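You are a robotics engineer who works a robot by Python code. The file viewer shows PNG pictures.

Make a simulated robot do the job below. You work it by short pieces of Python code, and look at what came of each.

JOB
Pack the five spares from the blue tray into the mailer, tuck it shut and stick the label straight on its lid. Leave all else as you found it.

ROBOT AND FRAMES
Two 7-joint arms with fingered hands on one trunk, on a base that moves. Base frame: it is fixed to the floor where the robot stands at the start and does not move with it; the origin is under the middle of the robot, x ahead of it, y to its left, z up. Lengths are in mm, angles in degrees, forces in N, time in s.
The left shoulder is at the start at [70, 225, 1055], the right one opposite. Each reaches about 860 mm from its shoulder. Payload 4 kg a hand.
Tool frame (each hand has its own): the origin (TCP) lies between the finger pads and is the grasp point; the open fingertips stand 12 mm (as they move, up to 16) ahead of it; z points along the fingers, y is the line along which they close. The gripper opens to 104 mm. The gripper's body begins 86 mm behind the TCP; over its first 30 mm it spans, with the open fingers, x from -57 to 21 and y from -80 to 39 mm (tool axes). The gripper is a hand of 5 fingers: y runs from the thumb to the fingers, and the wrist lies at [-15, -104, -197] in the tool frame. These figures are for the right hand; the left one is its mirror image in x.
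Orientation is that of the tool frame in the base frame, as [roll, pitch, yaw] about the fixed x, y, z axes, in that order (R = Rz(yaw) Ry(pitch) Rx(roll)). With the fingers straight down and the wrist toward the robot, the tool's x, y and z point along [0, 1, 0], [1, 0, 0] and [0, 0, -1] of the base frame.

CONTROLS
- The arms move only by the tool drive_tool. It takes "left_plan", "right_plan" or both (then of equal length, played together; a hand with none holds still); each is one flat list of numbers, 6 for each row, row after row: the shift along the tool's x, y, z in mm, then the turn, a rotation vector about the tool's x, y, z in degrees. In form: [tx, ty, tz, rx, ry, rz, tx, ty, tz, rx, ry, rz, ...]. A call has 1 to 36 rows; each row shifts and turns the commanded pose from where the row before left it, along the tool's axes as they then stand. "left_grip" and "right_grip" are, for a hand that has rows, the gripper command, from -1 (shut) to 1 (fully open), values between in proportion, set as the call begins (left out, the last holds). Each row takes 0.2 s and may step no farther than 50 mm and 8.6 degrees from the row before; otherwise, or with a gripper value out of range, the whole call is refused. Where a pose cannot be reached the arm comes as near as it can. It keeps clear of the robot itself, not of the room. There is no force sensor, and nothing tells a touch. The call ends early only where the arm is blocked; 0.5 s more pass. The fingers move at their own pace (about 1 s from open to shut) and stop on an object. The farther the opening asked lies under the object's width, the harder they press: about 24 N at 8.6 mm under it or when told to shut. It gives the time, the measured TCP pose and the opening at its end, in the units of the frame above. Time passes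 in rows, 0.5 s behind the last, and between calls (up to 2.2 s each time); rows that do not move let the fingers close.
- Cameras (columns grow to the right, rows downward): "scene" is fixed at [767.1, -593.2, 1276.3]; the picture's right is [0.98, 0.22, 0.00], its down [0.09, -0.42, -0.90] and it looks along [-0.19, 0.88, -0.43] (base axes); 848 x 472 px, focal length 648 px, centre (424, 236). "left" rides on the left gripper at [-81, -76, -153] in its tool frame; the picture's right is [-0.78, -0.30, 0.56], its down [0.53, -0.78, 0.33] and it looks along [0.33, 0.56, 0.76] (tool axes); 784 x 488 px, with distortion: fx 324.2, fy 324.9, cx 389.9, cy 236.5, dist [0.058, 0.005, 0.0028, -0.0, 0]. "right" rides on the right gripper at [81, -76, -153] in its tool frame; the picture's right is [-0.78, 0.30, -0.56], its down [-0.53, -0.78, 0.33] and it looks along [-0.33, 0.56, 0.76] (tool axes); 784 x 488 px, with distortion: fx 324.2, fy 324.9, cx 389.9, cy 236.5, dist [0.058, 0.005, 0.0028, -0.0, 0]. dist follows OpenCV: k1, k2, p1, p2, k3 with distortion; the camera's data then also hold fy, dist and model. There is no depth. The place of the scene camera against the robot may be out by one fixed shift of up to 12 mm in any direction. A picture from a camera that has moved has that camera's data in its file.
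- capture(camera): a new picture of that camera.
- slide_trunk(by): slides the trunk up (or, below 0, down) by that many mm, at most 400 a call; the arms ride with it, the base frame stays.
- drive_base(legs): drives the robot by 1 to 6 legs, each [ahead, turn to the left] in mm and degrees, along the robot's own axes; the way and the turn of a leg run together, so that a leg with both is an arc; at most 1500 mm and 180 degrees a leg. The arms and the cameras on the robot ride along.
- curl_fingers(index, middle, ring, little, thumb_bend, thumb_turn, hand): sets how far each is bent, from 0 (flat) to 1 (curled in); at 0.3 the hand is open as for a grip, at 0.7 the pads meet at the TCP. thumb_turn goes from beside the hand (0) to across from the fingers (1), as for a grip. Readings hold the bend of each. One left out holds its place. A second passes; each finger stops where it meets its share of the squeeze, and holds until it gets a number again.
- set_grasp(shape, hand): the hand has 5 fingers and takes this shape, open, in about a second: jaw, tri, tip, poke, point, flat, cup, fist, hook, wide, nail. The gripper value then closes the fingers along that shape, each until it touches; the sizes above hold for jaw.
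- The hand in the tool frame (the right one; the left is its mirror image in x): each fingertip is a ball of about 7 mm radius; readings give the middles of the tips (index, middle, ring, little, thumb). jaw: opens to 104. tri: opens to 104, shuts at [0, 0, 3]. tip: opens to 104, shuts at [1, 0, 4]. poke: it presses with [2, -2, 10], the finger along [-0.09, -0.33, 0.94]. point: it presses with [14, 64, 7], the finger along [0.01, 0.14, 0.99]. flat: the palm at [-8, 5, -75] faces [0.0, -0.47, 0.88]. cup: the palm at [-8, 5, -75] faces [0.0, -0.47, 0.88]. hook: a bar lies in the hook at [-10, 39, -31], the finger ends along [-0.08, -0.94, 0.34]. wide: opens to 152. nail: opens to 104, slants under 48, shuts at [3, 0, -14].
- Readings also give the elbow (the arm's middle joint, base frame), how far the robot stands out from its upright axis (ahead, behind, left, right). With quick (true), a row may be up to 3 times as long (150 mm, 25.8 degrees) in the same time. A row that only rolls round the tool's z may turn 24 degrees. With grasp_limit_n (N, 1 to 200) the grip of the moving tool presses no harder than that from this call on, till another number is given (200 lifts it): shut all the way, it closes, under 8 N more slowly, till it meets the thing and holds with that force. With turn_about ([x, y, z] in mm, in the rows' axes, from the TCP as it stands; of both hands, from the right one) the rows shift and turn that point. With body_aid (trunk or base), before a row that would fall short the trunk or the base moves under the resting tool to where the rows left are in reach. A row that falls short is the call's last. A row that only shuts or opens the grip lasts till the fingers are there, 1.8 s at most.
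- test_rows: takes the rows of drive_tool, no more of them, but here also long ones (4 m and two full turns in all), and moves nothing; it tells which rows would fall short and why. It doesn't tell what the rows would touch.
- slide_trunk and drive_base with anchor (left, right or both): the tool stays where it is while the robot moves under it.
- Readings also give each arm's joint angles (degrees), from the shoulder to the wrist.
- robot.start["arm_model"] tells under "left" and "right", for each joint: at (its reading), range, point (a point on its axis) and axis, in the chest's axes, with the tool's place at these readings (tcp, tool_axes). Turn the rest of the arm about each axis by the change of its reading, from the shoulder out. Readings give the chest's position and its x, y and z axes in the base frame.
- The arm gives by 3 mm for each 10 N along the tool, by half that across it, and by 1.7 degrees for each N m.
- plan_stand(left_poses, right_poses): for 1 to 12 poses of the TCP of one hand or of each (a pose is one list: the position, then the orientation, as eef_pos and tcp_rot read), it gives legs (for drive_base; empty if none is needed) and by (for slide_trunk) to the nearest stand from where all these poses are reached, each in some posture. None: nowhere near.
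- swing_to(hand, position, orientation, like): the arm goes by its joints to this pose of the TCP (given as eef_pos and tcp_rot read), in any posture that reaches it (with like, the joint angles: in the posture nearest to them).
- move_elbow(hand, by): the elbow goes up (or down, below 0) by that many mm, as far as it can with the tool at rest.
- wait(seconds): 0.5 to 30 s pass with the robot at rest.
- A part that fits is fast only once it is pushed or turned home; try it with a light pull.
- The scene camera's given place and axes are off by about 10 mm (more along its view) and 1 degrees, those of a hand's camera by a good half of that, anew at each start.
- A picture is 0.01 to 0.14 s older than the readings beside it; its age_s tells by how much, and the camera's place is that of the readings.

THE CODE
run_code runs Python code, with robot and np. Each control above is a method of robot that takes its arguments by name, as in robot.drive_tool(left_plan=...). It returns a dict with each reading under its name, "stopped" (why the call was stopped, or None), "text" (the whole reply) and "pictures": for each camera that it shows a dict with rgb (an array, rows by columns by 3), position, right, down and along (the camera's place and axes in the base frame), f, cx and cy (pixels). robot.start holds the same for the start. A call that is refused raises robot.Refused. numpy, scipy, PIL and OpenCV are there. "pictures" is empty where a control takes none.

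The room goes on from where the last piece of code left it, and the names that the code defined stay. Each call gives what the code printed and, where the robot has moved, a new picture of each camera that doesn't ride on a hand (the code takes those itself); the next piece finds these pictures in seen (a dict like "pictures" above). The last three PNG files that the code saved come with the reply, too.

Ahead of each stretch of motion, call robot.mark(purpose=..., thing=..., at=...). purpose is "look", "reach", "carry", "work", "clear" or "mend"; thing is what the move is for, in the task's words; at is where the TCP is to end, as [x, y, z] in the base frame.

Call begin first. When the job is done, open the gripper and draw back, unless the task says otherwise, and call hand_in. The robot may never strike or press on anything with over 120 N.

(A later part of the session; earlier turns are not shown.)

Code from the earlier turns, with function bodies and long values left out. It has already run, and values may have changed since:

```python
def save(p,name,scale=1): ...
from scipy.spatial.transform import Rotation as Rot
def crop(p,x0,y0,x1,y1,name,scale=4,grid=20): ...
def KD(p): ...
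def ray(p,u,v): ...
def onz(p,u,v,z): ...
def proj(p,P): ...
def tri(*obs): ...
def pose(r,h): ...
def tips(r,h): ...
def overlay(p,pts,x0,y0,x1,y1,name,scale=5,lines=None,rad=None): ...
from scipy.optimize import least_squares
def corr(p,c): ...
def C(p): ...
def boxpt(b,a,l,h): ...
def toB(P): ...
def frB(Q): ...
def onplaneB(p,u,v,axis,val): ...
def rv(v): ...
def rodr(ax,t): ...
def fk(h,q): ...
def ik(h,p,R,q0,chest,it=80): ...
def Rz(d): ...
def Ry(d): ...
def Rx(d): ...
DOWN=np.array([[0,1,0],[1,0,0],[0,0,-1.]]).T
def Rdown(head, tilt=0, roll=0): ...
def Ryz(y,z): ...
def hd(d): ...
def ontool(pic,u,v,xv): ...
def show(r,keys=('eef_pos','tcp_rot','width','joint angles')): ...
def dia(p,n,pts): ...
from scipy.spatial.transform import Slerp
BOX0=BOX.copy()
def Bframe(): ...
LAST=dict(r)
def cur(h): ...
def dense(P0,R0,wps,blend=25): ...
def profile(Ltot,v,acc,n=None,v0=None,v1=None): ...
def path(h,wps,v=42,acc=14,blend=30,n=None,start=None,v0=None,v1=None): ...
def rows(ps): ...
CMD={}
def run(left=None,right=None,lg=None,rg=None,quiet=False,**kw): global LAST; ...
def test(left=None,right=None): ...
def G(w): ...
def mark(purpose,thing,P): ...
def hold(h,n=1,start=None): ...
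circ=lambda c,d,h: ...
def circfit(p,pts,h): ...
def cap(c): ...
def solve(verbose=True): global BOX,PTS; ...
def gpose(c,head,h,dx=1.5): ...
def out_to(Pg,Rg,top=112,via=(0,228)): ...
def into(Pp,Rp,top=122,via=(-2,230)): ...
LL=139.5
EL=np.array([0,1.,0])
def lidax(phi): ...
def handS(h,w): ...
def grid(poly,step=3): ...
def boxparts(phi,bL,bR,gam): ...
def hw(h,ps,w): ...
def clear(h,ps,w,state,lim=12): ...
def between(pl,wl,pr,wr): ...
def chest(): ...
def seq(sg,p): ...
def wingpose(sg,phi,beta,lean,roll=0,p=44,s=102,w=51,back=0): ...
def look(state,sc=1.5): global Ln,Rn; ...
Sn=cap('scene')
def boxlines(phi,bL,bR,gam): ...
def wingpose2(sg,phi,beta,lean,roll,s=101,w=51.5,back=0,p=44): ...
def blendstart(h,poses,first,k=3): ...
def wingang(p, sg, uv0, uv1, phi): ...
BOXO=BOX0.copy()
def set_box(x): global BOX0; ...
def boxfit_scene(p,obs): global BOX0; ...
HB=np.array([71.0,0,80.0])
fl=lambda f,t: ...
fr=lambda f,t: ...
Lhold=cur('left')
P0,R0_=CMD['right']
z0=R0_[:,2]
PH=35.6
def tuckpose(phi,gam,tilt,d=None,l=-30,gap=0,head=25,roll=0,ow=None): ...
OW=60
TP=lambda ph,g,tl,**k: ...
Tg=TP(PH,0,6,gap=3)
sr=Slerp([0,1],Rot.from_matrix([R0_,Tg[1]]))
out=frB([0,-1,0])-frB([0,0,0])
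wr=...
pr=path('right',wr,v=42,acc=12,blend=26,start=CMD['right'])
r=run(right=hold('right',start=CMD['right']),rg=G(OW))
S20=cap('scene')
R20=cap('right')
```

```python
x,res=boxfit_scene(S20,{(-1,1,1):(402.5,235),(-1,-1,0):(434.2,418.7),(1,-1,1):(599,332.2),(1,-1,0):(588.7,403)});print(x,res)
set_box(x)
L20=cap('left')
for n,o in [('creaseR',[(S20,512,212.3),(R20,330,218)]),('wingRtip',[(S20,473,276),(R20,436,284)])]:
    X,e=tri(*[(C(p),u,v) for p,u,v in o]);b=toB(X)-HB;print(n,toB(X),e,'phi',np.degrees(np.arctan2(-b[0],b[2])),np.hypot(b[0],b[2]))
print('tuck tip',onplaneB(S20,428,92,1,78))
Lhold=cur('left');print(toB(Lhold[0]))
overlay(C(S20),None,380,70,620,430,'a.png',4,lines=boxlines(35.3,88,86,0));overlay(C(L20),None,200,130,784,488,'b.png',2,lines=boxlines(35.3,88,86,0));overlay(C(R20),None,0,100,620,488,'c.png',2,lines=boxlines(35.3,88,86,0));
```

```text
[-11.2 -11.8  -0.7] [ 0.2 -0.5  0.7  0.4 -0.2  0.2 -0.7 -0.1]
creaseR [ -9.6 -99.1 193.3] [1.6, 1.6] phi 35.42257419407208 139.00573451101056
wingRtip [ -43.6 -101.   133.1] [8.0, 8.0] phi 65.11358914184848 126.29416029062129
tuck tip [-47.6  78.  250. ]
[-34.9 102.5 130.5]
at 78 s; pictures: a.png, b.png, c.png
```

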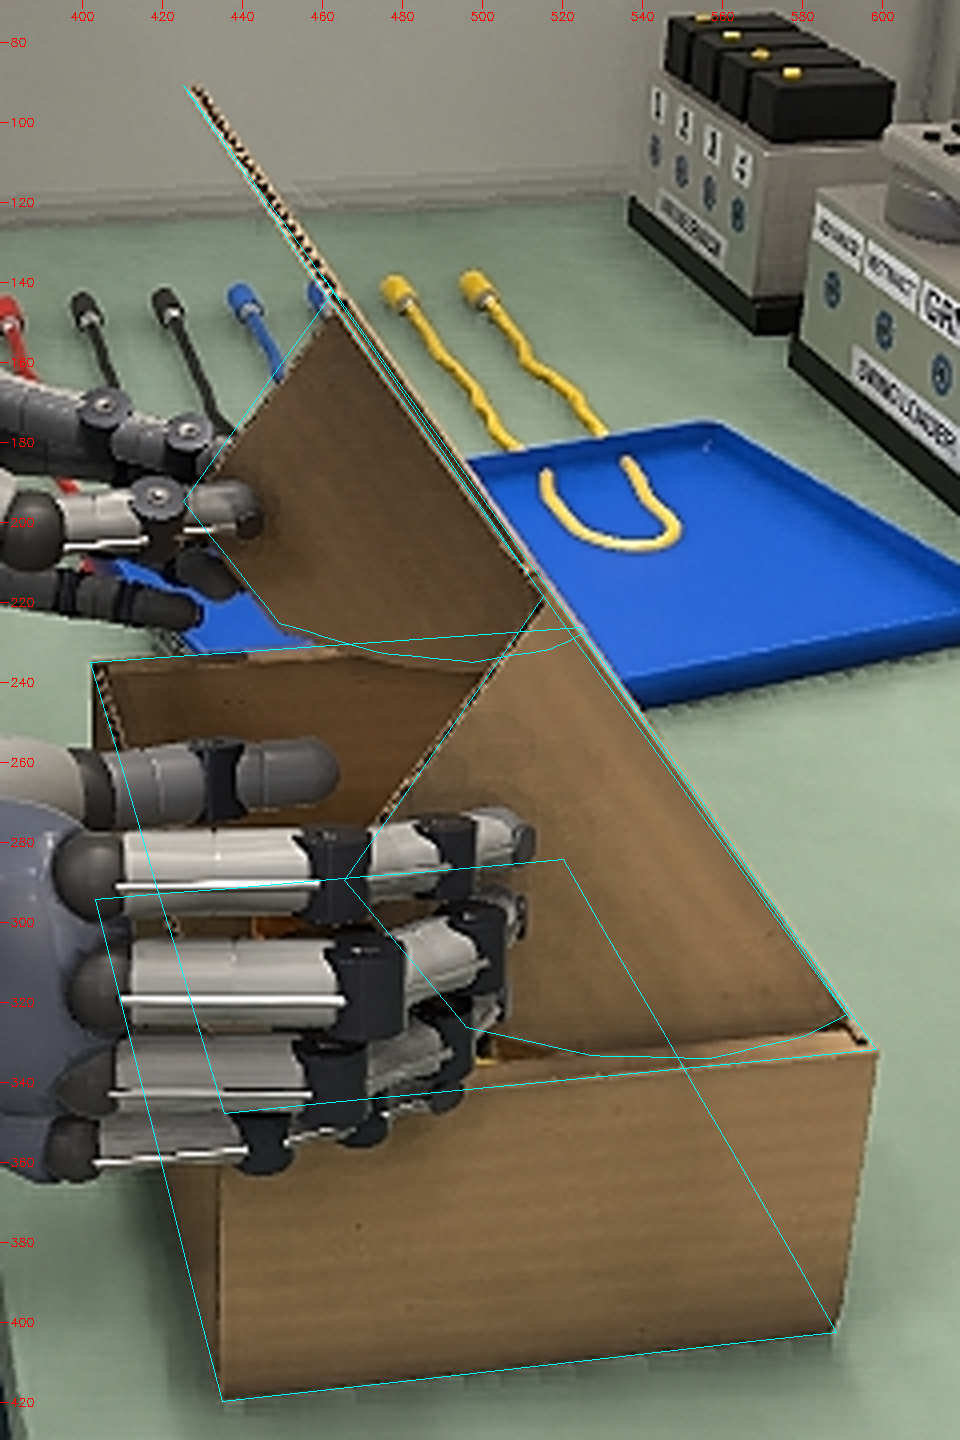

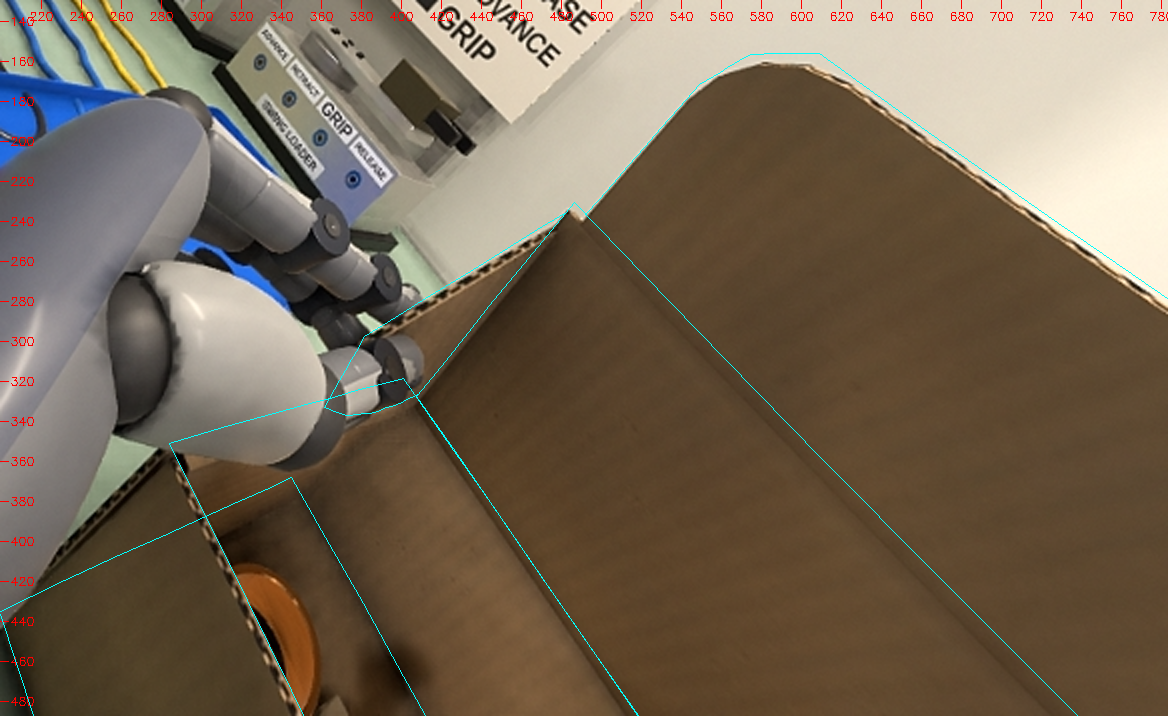

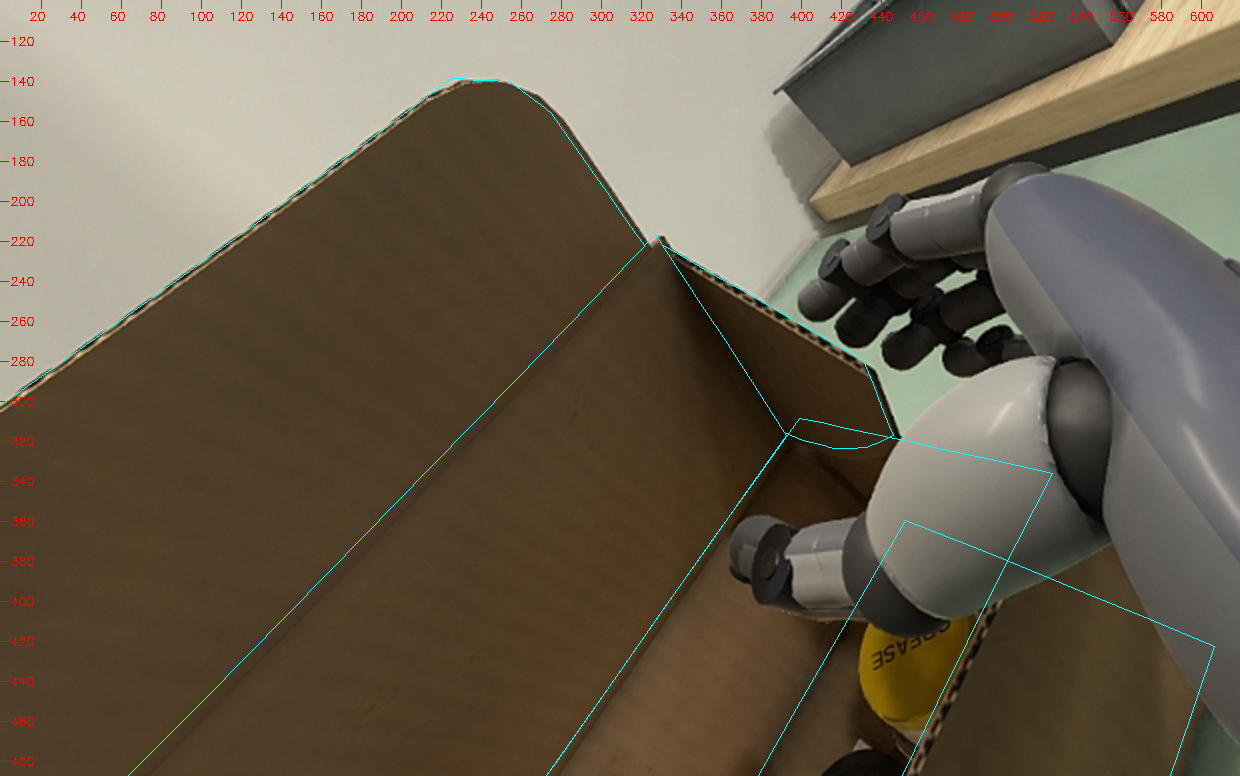

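```python
PH=35.4
P0,R0_=cur('right');z0=R0_[:,2]
Tg=TP(PH,0,6,gap=3);sr=Slerp([0,1],Rot.from_matrix([R0_,Tg[1]]))
wr=[(P0-z0*30+out*4,R0_),(frB([-62,-148,140]),sr(0.06).as_matrix()),(frB([5,-172,200]),sr(0.42).as_matrix()),(frB([28,-120,262]),sr(0.85).as_matrix()),(frB(toB(Tg[0])+[16,-20,18]),Tg[1]),Tg]
pr=path('right',wr,v=42,acc=12,blend=26)
fine=path('right',wr,v=8,acc=8,blend=26)
print([(round(toB(b[0])[1]),clear('right',b,OW,(PH,88,85,0))) for b in fine if clear('right',b,OW,(PH,88,85,0))])
t=test(right=pr+[TP(*k) for k in[(PH,45,3),(PH,88,-2),(42,112,-2),(61,112,16),(68,106,22)]]);print(t['text'])
worst=min([v[1] for b in fine[:-4] for v in clear('right',b,OW,(PH,88,85,0)).values()]+[99])
if 'fall short' not in t['text'] and worst>3:
    mark('reach','tuck flap of the mailer',Tg[0])
    r=run(right=pr);print(r['right_fingertips'])
    S21=cap('scene');R21=cap('right');L21=cap('left')
    overlay(C(S21),tips(LAST,'right'),330,20,620,430,'a.png',3,lines=boxlines(PH,88,86,0),rad=7);overlay(C(R21),tips(LAST,'right'),0,0,784,488,'b.png',2,lines=boxlines(PH,88,86,0),rad=7)
```

```text
[(-83, {'wingR': ('index', 4.6)}), (-86, {'wingR': ('index', 6.5)}), (-89, {'wingR': ('index', 9.4)}), (-19, {'tuck': ('thumb', 10.9)}), (-14, {'tuck': ('thumb', 5.3)}), (-12, {'tuck': ('thumb', 3.0)})]
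every row is in reach
right fingertips at the last pose, as now bent (base frame): [[691.0, -15.0, 982.0], [701.0, -28.0, 979.0], [710.0, -43.0, 980.0], [717.0, -57.0, 989.0], [636.0, -58.0, 954.0]]
right rows 19 t 82.1 B [  7.9 -11.3 249.2] err [ 1.5  0.9 -0.7] rot err [-0.4  0.   0.1] w 60.8 q [ 66.  42. -56. 127.  51. -85.  67.] stopped None
[[6.1, 36.6, 4.1], [-11.0, 36.9, 4.0], [-28.2, 37.5, -0.5], [-42.4, 39.2, -12.0], [-0.4, -38.3, 3.0]]
at 82 s; pictures: scene, a.png, b.png
```

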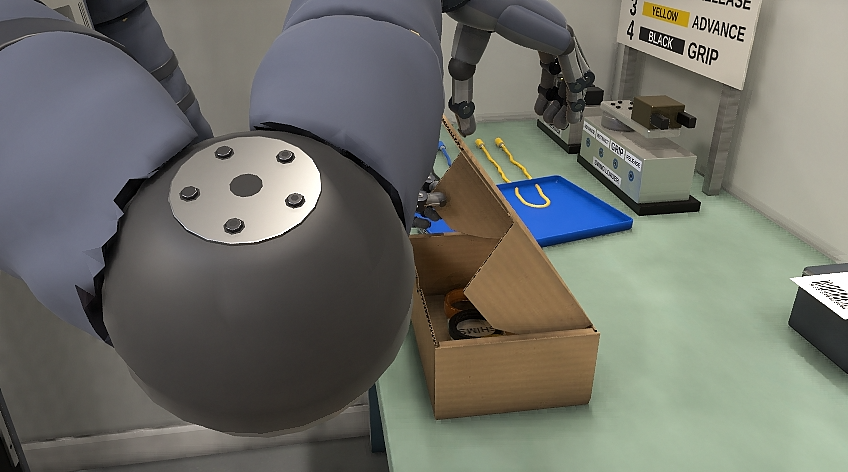

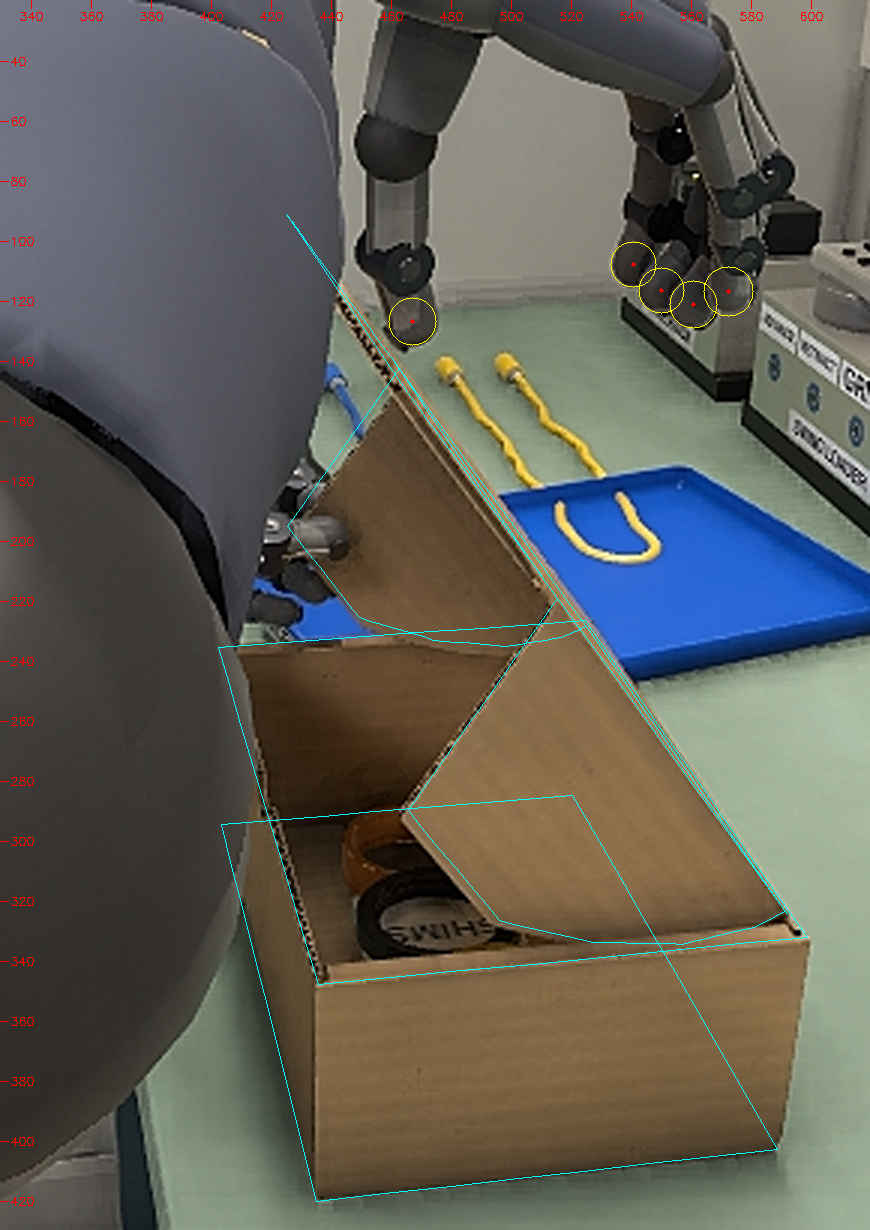

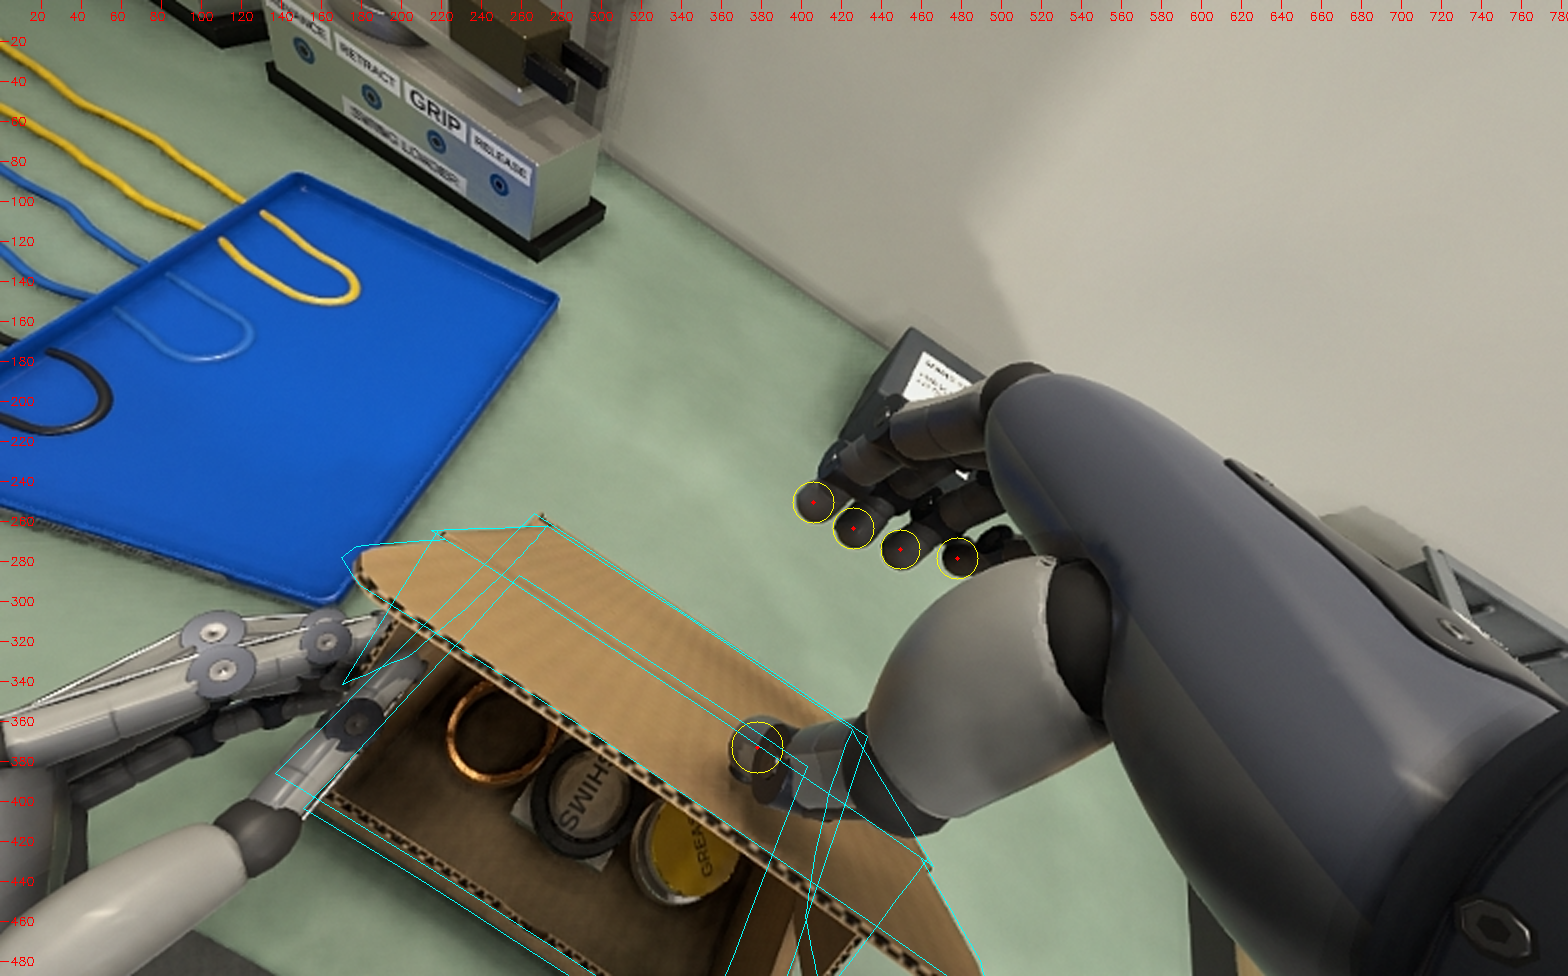

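```python
print('elbow',LAST['right_elbow'],np.linalg.norm(np.array(LAST['right_elbow'])-C(S21)['position']))
gs=[2,10,21,33,46,59,70,78,82]
pr=[CMD['right']]+[TP(PH,g,6-8*g/88) for g in gs]
mark('work','fold the tuck flap of the mailer down',pr[-1][0])
r=run(right=pr);print(r['right_fingertips'],toB(r['left_eef_pos']),'elbow',r['right_elbow'],np.linalg.norm(np.array(r['right_elbow'])-C(S21)['position']))
def look3(state):
    global Sn,Ln,Rn
    Sn=cap('scene');Rn=cap('right');Ln=cap('left')
    overlay(C(Sn),None,350,60,640,440,'a.png',3,lines=boxlines(*state));overlay(C(Rn),None,0,100,620,488,'b.png',2,lines=boxlines(*state));overlay(C(Ln),None,200,100,784,488,'c.png',2,lines=boxlines(*state))
look3((PH,88,86,82))
```

```text
elbow [668.3, -422.0, 1162.2] 213.79116179081868
right rows 9 t 84.5 B [-13.6 -12.9 186.4] err [ 1.4 -0.7  2.5] rot err [0.2 0.2 0. ] w 65.2 q [ 60.  43. -59. 127.  51. -83.  68.] stopped None
[[6.1, 36.6, 4.1], [-11.0, 36.9, 4.0], [-28.2, 37.5, -0.5], [-42.4, 39.2, -12.0], [0.0, -40.7, 3.6]] [-35.1 101.  128.2] elbow [656.5, -431.4, 1135.2] 226.92520927984202
at 84 s; pictures: scene, a.png, b.png, c.png
```

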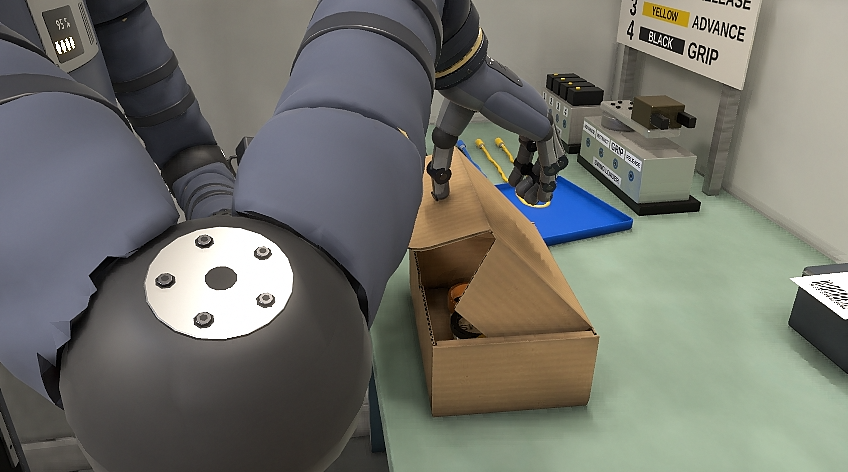

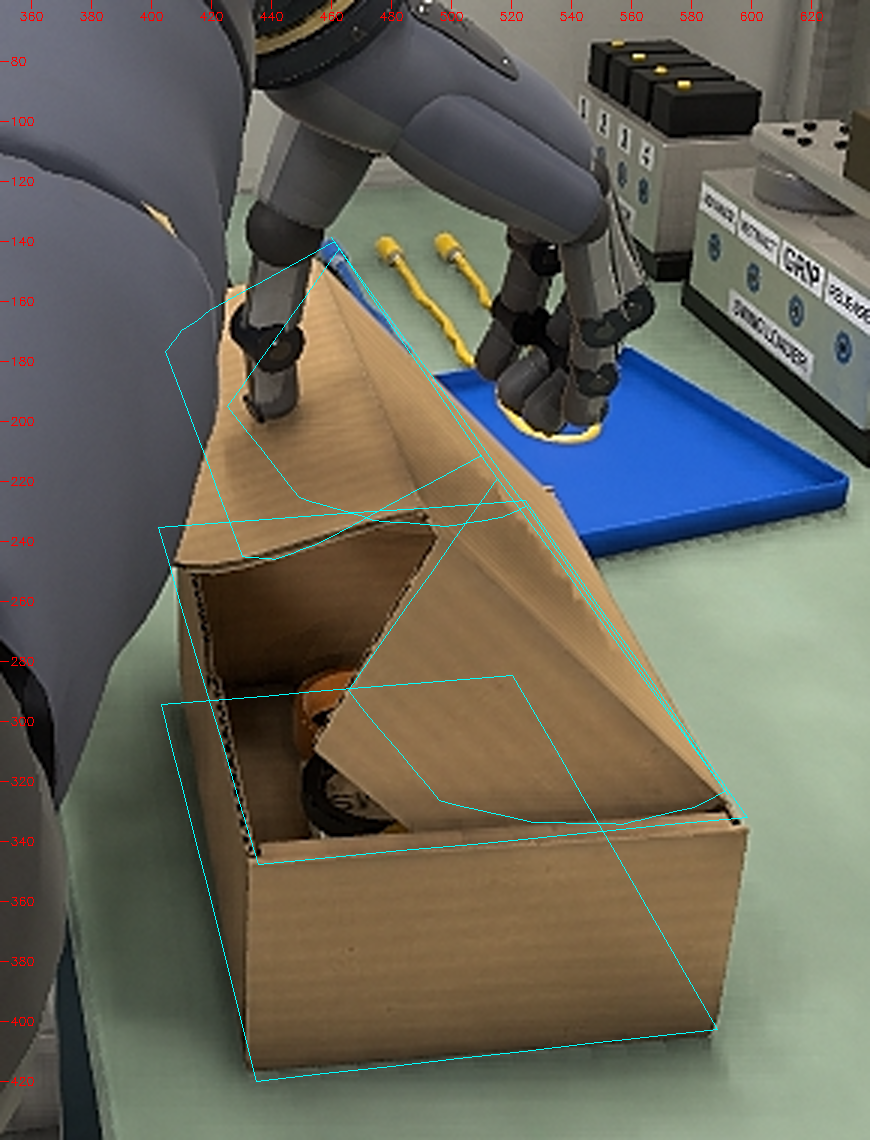

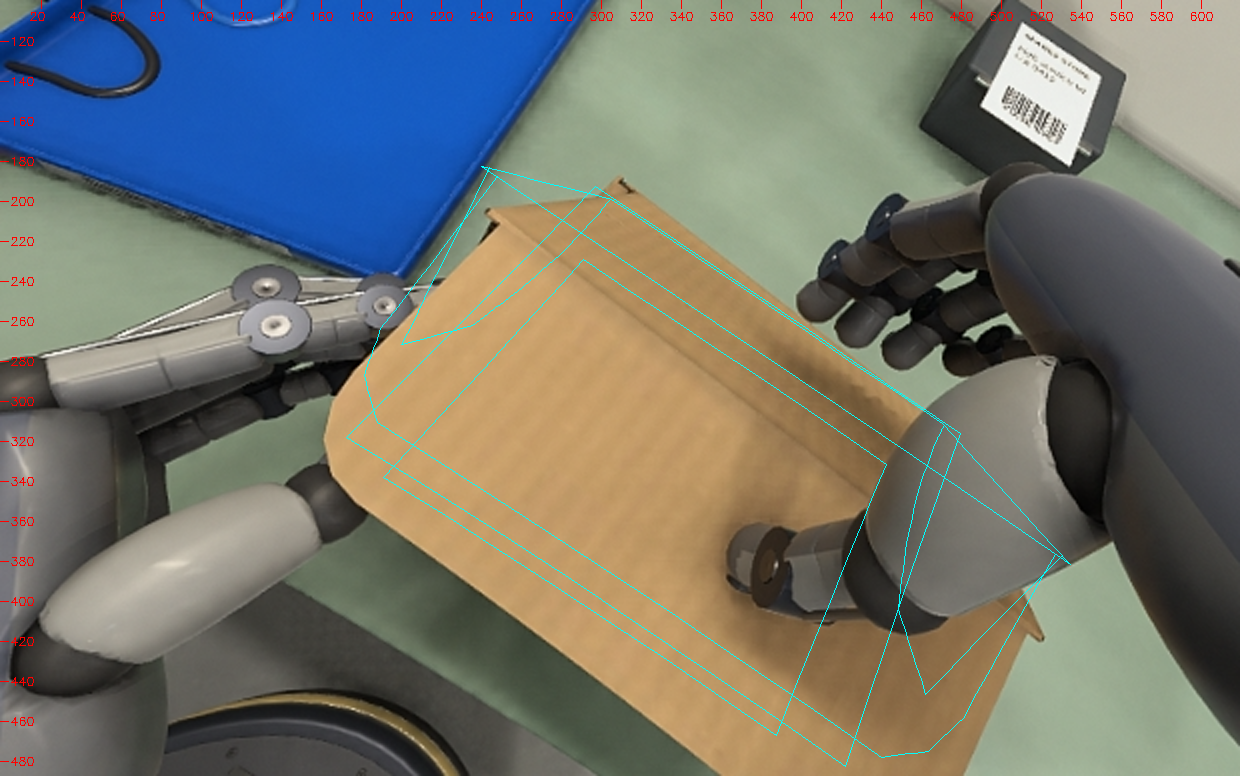

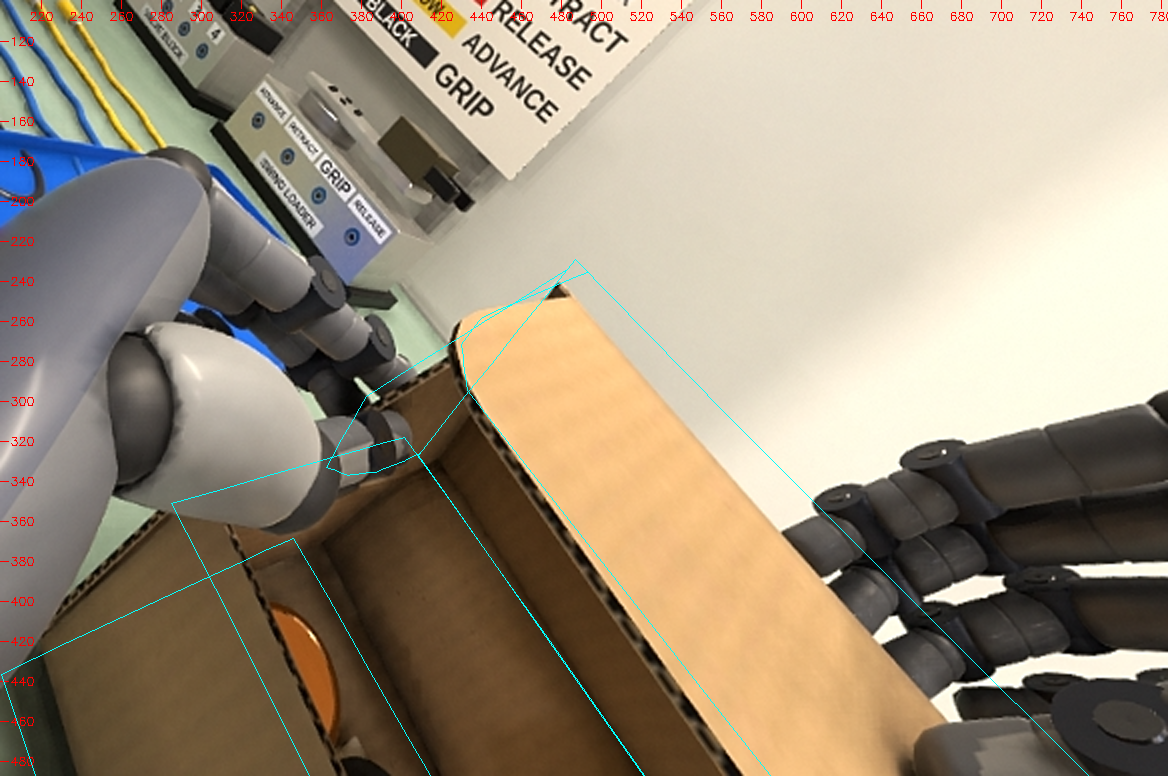

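```python
S22,L22,R22=Sn,Ln,Rn
crop(S22,390,130,620,430,'a.png',5);crop(R22,140,170,560,488,'b.png',4);crop(L22,200,220,620,488,'c.png',4)
```

```text
at 84 s; pictures: a.png, b.png, c.png
```

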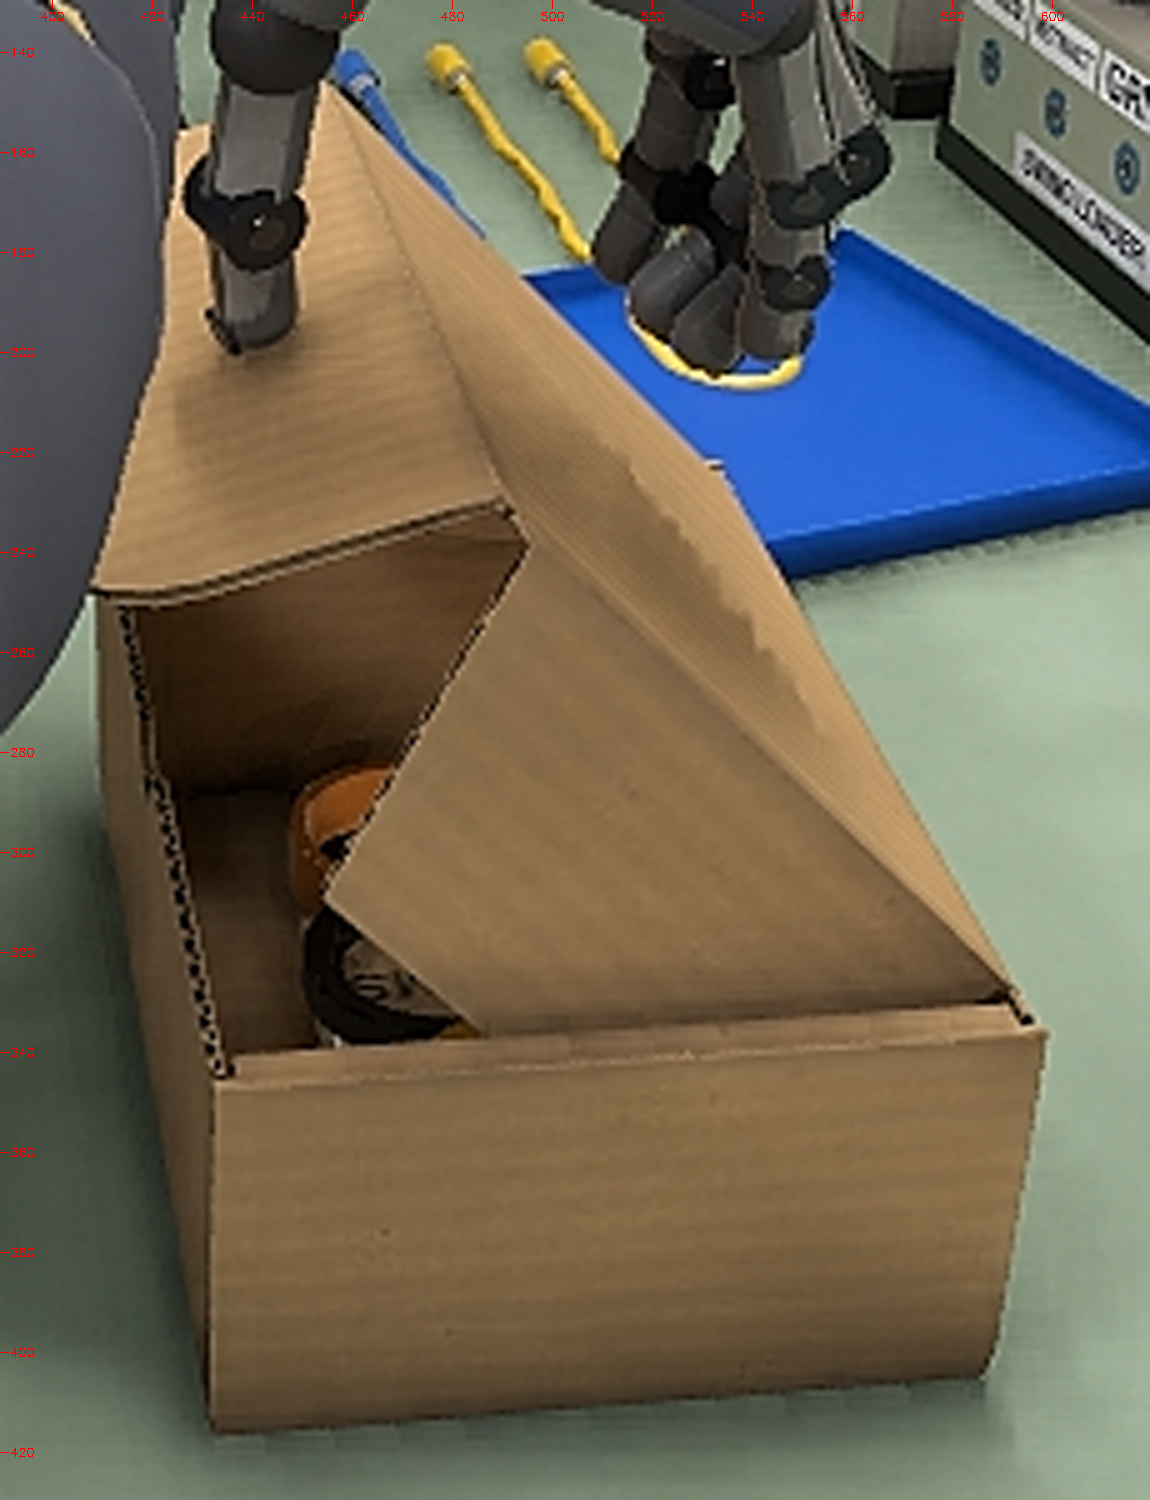

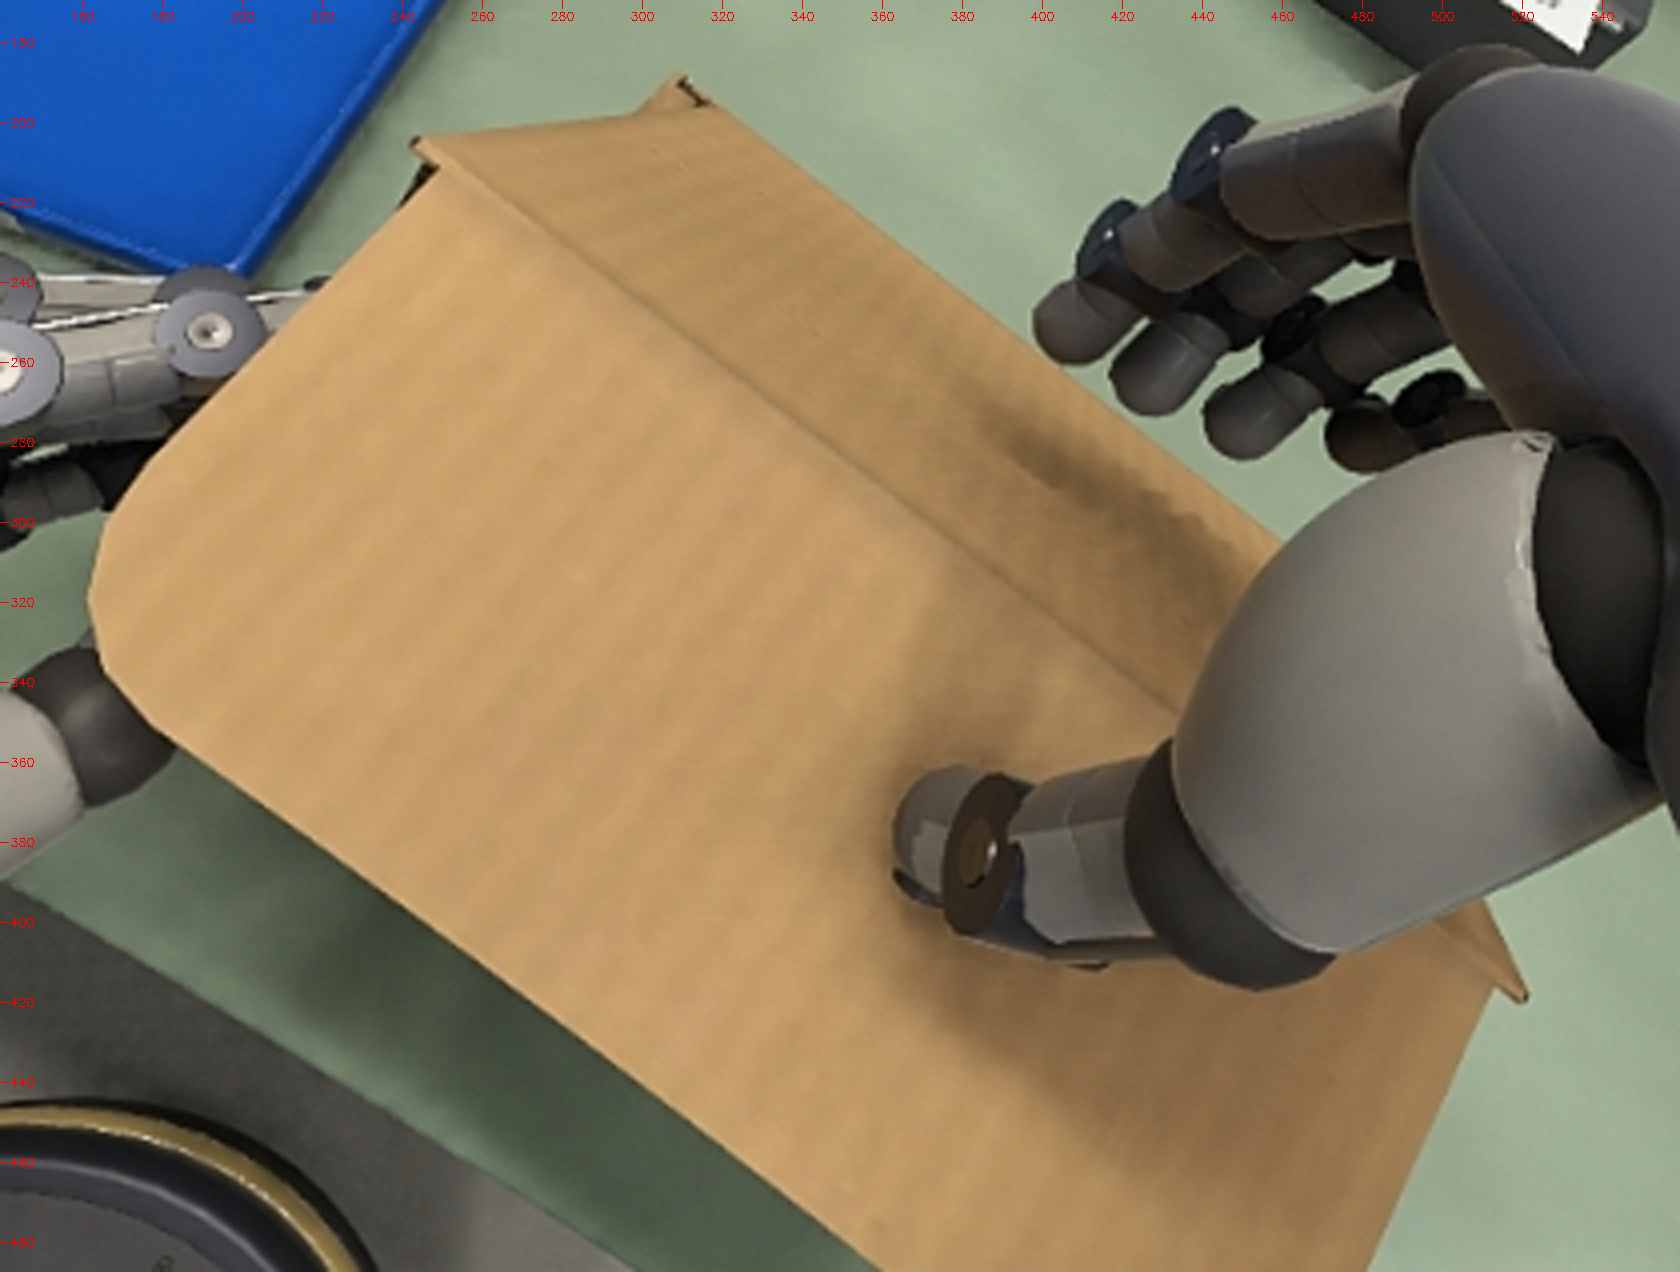

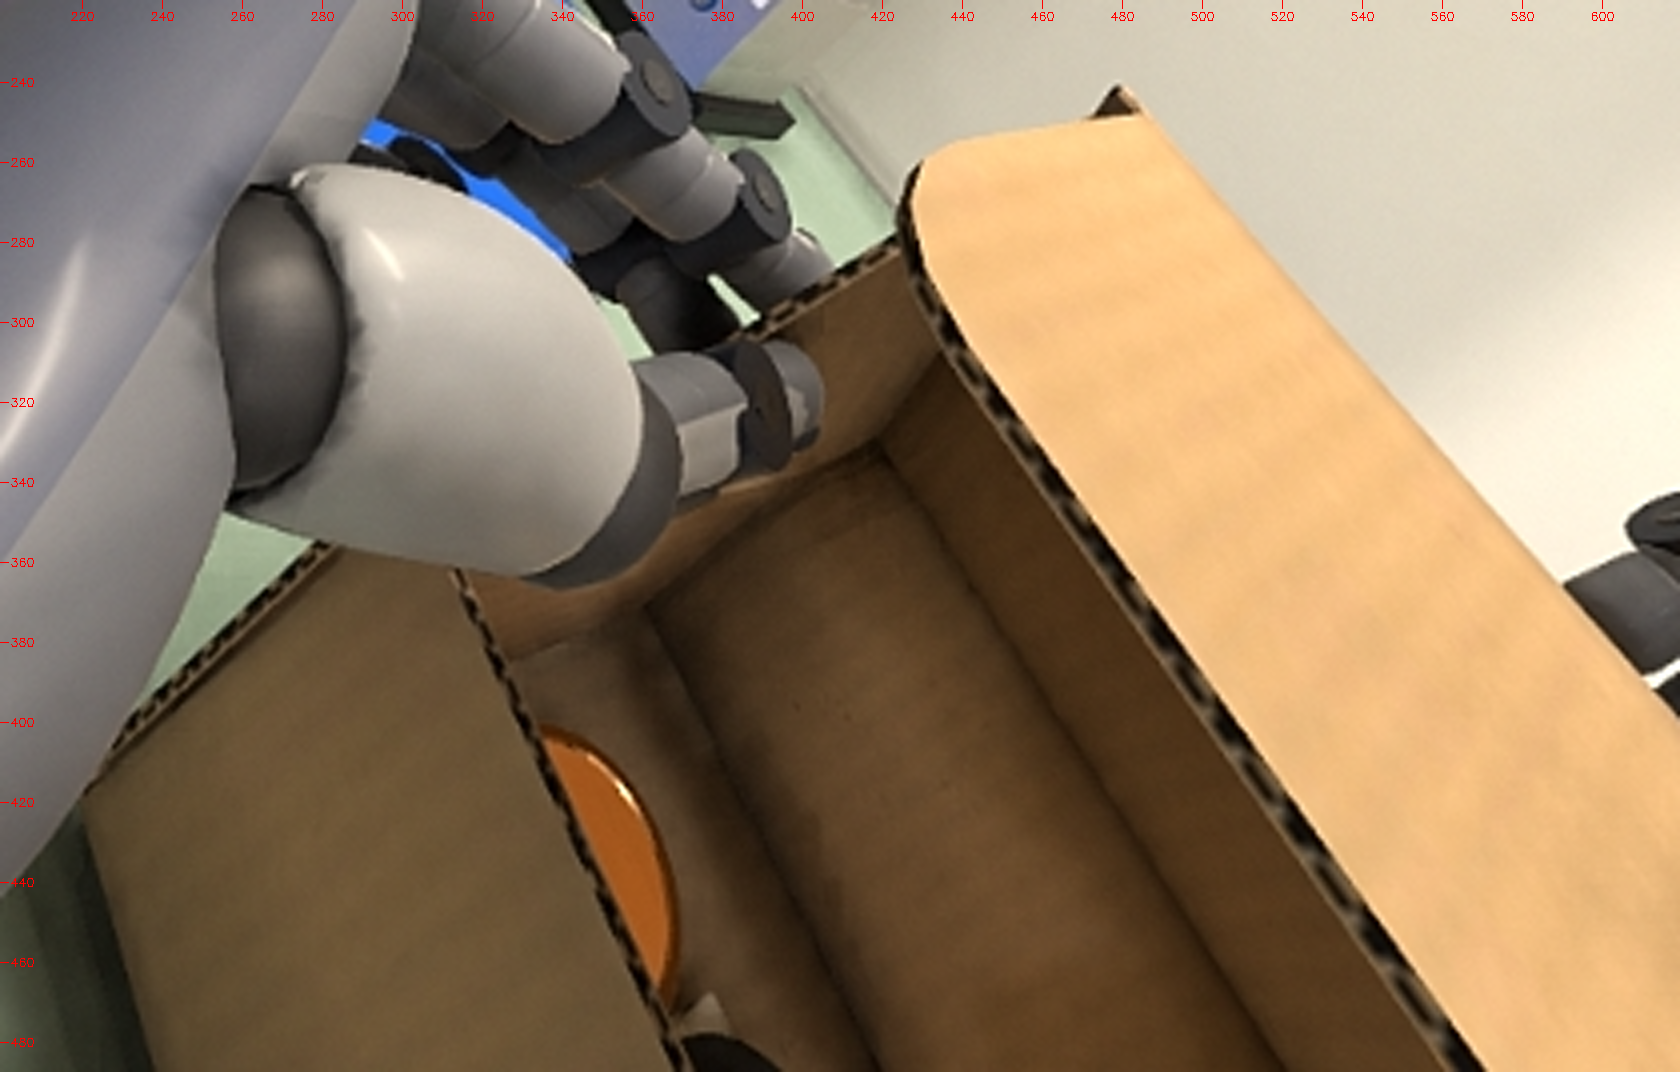

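```python
def mpt(n,phi,gam):
    es,en=lidax(phi);et,ni=lidax(phi+gam)
    if isinstance(n,tuple) and len(n)==3 and not isinstance(n[0],str): return np.array([n[0]*72.6,n[1]*109.5,n[2]*79.])
    k=n[0]
    if k=='lid': return HB+n[1]*EL+n[2]*es-n[3]*en
    if k=='tuck': return HB+LL*es+n[1]*EL+n[2]*et-n[3]*ni
    if k=='pt': return np.array(n[1:],float)
def fitstate(obs,lines=(),x0=(-11,-12,0,0,0,-1,40,60),tilt=True):
    global BOX0
    keep=BOX0.copy();BOX0=BOXO.copy()
    def W(x,n): return frB(Rot.from_euler('xyz',x[3:6],degrees=True).apply(mpt(n,x[6],x[7]))+x[:3])
    cs={id(o[0]):C(o[0]) for o in list(obs)+list(lines)}
    def f(x):
        r=[]
        for p,n,u,v in obs: r+=list((proj(cs[id(p)],W(x,n))[0]-[u,v])/(0.8 if p['cam']=='scene' else 2))
        for p,n0,n1,u,v in lines:
            A,B=W(x,n0),W(x,n1);o,d=ray(cs[id(p)],u,v);m=np.cross(d,B-A);r.append((A-o)@m/np.linalg.norm(m)/1.0)
        s=0.5 if tilt else 0.01
        return r+[x[2]/(s*10),x[3]/(s*6),x[4]/(s*6),(x[6]-x0[6])/50,(x[7]-x0[7])/50]
    s=least_squares(f,x0,loss='soft_l1');BOX0=keep;print('da,dl,dh,roll,pitch,yaw,phi,gam',s.x,'res',s.fun);return s.x
obs=[(S22,(-1,-1,1),432.3,347.3),(S22,(-1,-1,0),431.7,416.3),(S22,(1,-1,1),599.2,335.8),(S22,(1,-1,0),587.3,405),(S22,(1,1,1),533.8,221.8),(S22,(-1,1,0),410,288),(S22,('lid',-99,LL,0),491,231),
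(R22,(1,1,1),309.5,187.3),(R22,('lid',99,LL,0),243,204.7),(R22,('lid',-99,LL,0),521,418.7),(L22,('lid',99,LL,0),479,241.5),(L22,('pt',-72,106,0),219.5,418)]
lines=[(R22,('tuck',-80,71,1.5),('tuck',80,71,1.5),200,369),(R22,('tuck',-80,71,1.5),('tuck',80,71,1.5),355,483),(L22,('tuck',-80,71,0),('tuck',80,71,0),470,356),(L22,('tuck',-80,71,0),('tuck',80,71,0),560,478),
(L22,('pt',-71,100,78),('pt',-71,-100,78),320,375),(L22,('pt',-71,100,78),('pt',-71,-100,78),366,477)]
x=fitstate(obs,lines)
set_box([x[0],x[1],x[5]])
for h in('left','right'): print(h,toB(tips(LAST,h)))
es,en=lidax(x[6]);et,ni=lidax(x[6]+x[7]);T=toB(tips(LAST,'right')[4])-HB-LL*es;print('thumb d',T@et,'off',-T@ni)
```

```text
da,dl,dh,roll,pitch,yaw,phi,gam [ -7.9 -12.5   3.7   1.7  -0.1  -3.6  43.9  63.7] res [-0.1 -0.3  0.1  1.5 -0.9 -0.4  0.7 -0.1 -0.7  1.2 -0.3 -0.3 -1.3  1.1 -0.5 -0.1 -3.  -0.6 -1.  -0.1  0.8 -0.   1.2  3.   1.8  1.2  0.8 -0.  -0.4
 -0.8  0.7  0.6 -0.   0.1  0.1]
left [[-38.8  99.6 134.7]
 [-41.5 102.9 117.9]
 [-45.  104.  101.1]
 [-54.6 112.6  86.4]
 [-43.4  88.6 123. ]]
right [[ 17.8   1.8 182.9]
 [ 21.6 -14.3 178.7]
 [ 26.2 -31.5 178.8]
 [ 31.7 -47.3 186.3]
 [-56.3 -21.3 184. ]]
thumb d 28.093865891095223 off 12.54825055744671
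at 84 s; pictures: none, as the robot has not moved
```

```python
PH=44
FT=np.array([[6.1,36.6,4.1],[-11,36.9,4],[-28.2,37.5,-0.5],[-42.4,39.2,-12]])
def fgap(ps,phi):
    es,en=lidax(phi);return (-(toB(ps[0]+FT@ps[1].T)-HB)@en-8.5)
def tilt_for(phi,g,gap,**k):
    from scipy.optimize import brentq
    return brentq(lambda t:fgap(TP(phi,g,t,**k),phi).min()-gap,-40,60)
tl=tilt_for(PH,93,3,d=48,l=-21);print('tilt',tl,fgap(TP(PH,93,tl,d=48,l=-21),PH))
keys=[(60,33,-1),(57,42,0.5),(59,50,2),(67,52,3),(77,51,4),(86,49.5,tl-.5),(91,48.5,tl),(93,48,tl)]
pr=[CMD['right']]+[TP(PH,g,t,d=d,l=-21) for g,d,t in keys]
print(np.array(rows(pr)).reshape(-1,6))
Pl,Rl=CMD['left'];pl=[CMD['left']]+[(Pl-[0,0,6.0*f],Rl) for f in(.3,.7,1,1,1,1,1,1)]
print(clear('left',(cur('left')[0]-[0,0,6],cur('left')[1]),0,(PH,88,86,93),15),between(pl[-1],0,pr[-1],OW),test(left=pl,right=pr)['text'])
mark('work','fold the tuck flap of the mailer down',pr[-1][0])
r=run(left=pl,right=pr);print(r['right_fingertips'])
look3((PH,88,86,93));S23,L23,R23=Sn,Ln,Rn
```

```text
tilt 10.0990841428782 [ 3.   3.4  6.6 14.6]
[[-1.6 -5.7  0.2 -1.1 -0.   2.6]
 [ 1.7 -8.7 -0.5 -1.4 -0.3 -0.4]
 [ 0.8 -7.8  2.5 -1.4 -0.3 -0.4]
 [-1.5 -1.3  6.9 -1.  -0.2 -0.2]
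 [-2.4  2.9  7.5 -1.  -0.2 -0.2]
 [-1.4  3.7  2.8 -5.4 -1.  -1.3]
 [-1.2  2.4  3.  -0.5 -0.1 -0.1]
 [-0.5  1.1  1.2  0.   0.   0. ]]
{'walls': ('little', 4.8), 'wingL': ('index', -4.9), 'tuck': ('thumb', 0.8)} ('cam', 'cam', 95) every row is in reach
left fingertips at the last pose, as now bent (base frame): [[628.0, 69.0, 990.0], [625.0, 71.0, 974.0], [621.0, 70.0, 957.0], [609.0, 75.0, 943.0], [628.0, 56.0, 979.0]]
right fingertips at the last pose, as now bent (base frame): [[705.0, -13.0, 1026.0], [714.0, -27.0, 1022.0], [723.0, -43.0, 1022.0], [731.0, -57.0, 1031.0], [642.0, -56.0, 1011.0]]
left rows 8 t 86.6 B [-43.  102.  122.8] err [-0.1  1.3  0. ] rot err [-0.2  0.3  0. ] w 0.0 q [ 14.  15. -74. 108. -77. -95. 162.] stopped None
right rows 8 t 86.6 B [-29.3 -15.4 162.1] err [-0.1 -0.2  1.3] rot err [ 0.2  0.3 -0.1] w 63.7 q [ 54.  46. -64. 136.  30. -80.  75.] stopped None
[[6.1, 36.6, 4.1], [-11.0, 36.9, 4.0], [-28.2, 37.5, -0.5], [-42.4, 39.2, -12.0], [-0.3, -38.4, 3.4]]
at 87 s; pictures: scene, a.png, b.png, c.png
```

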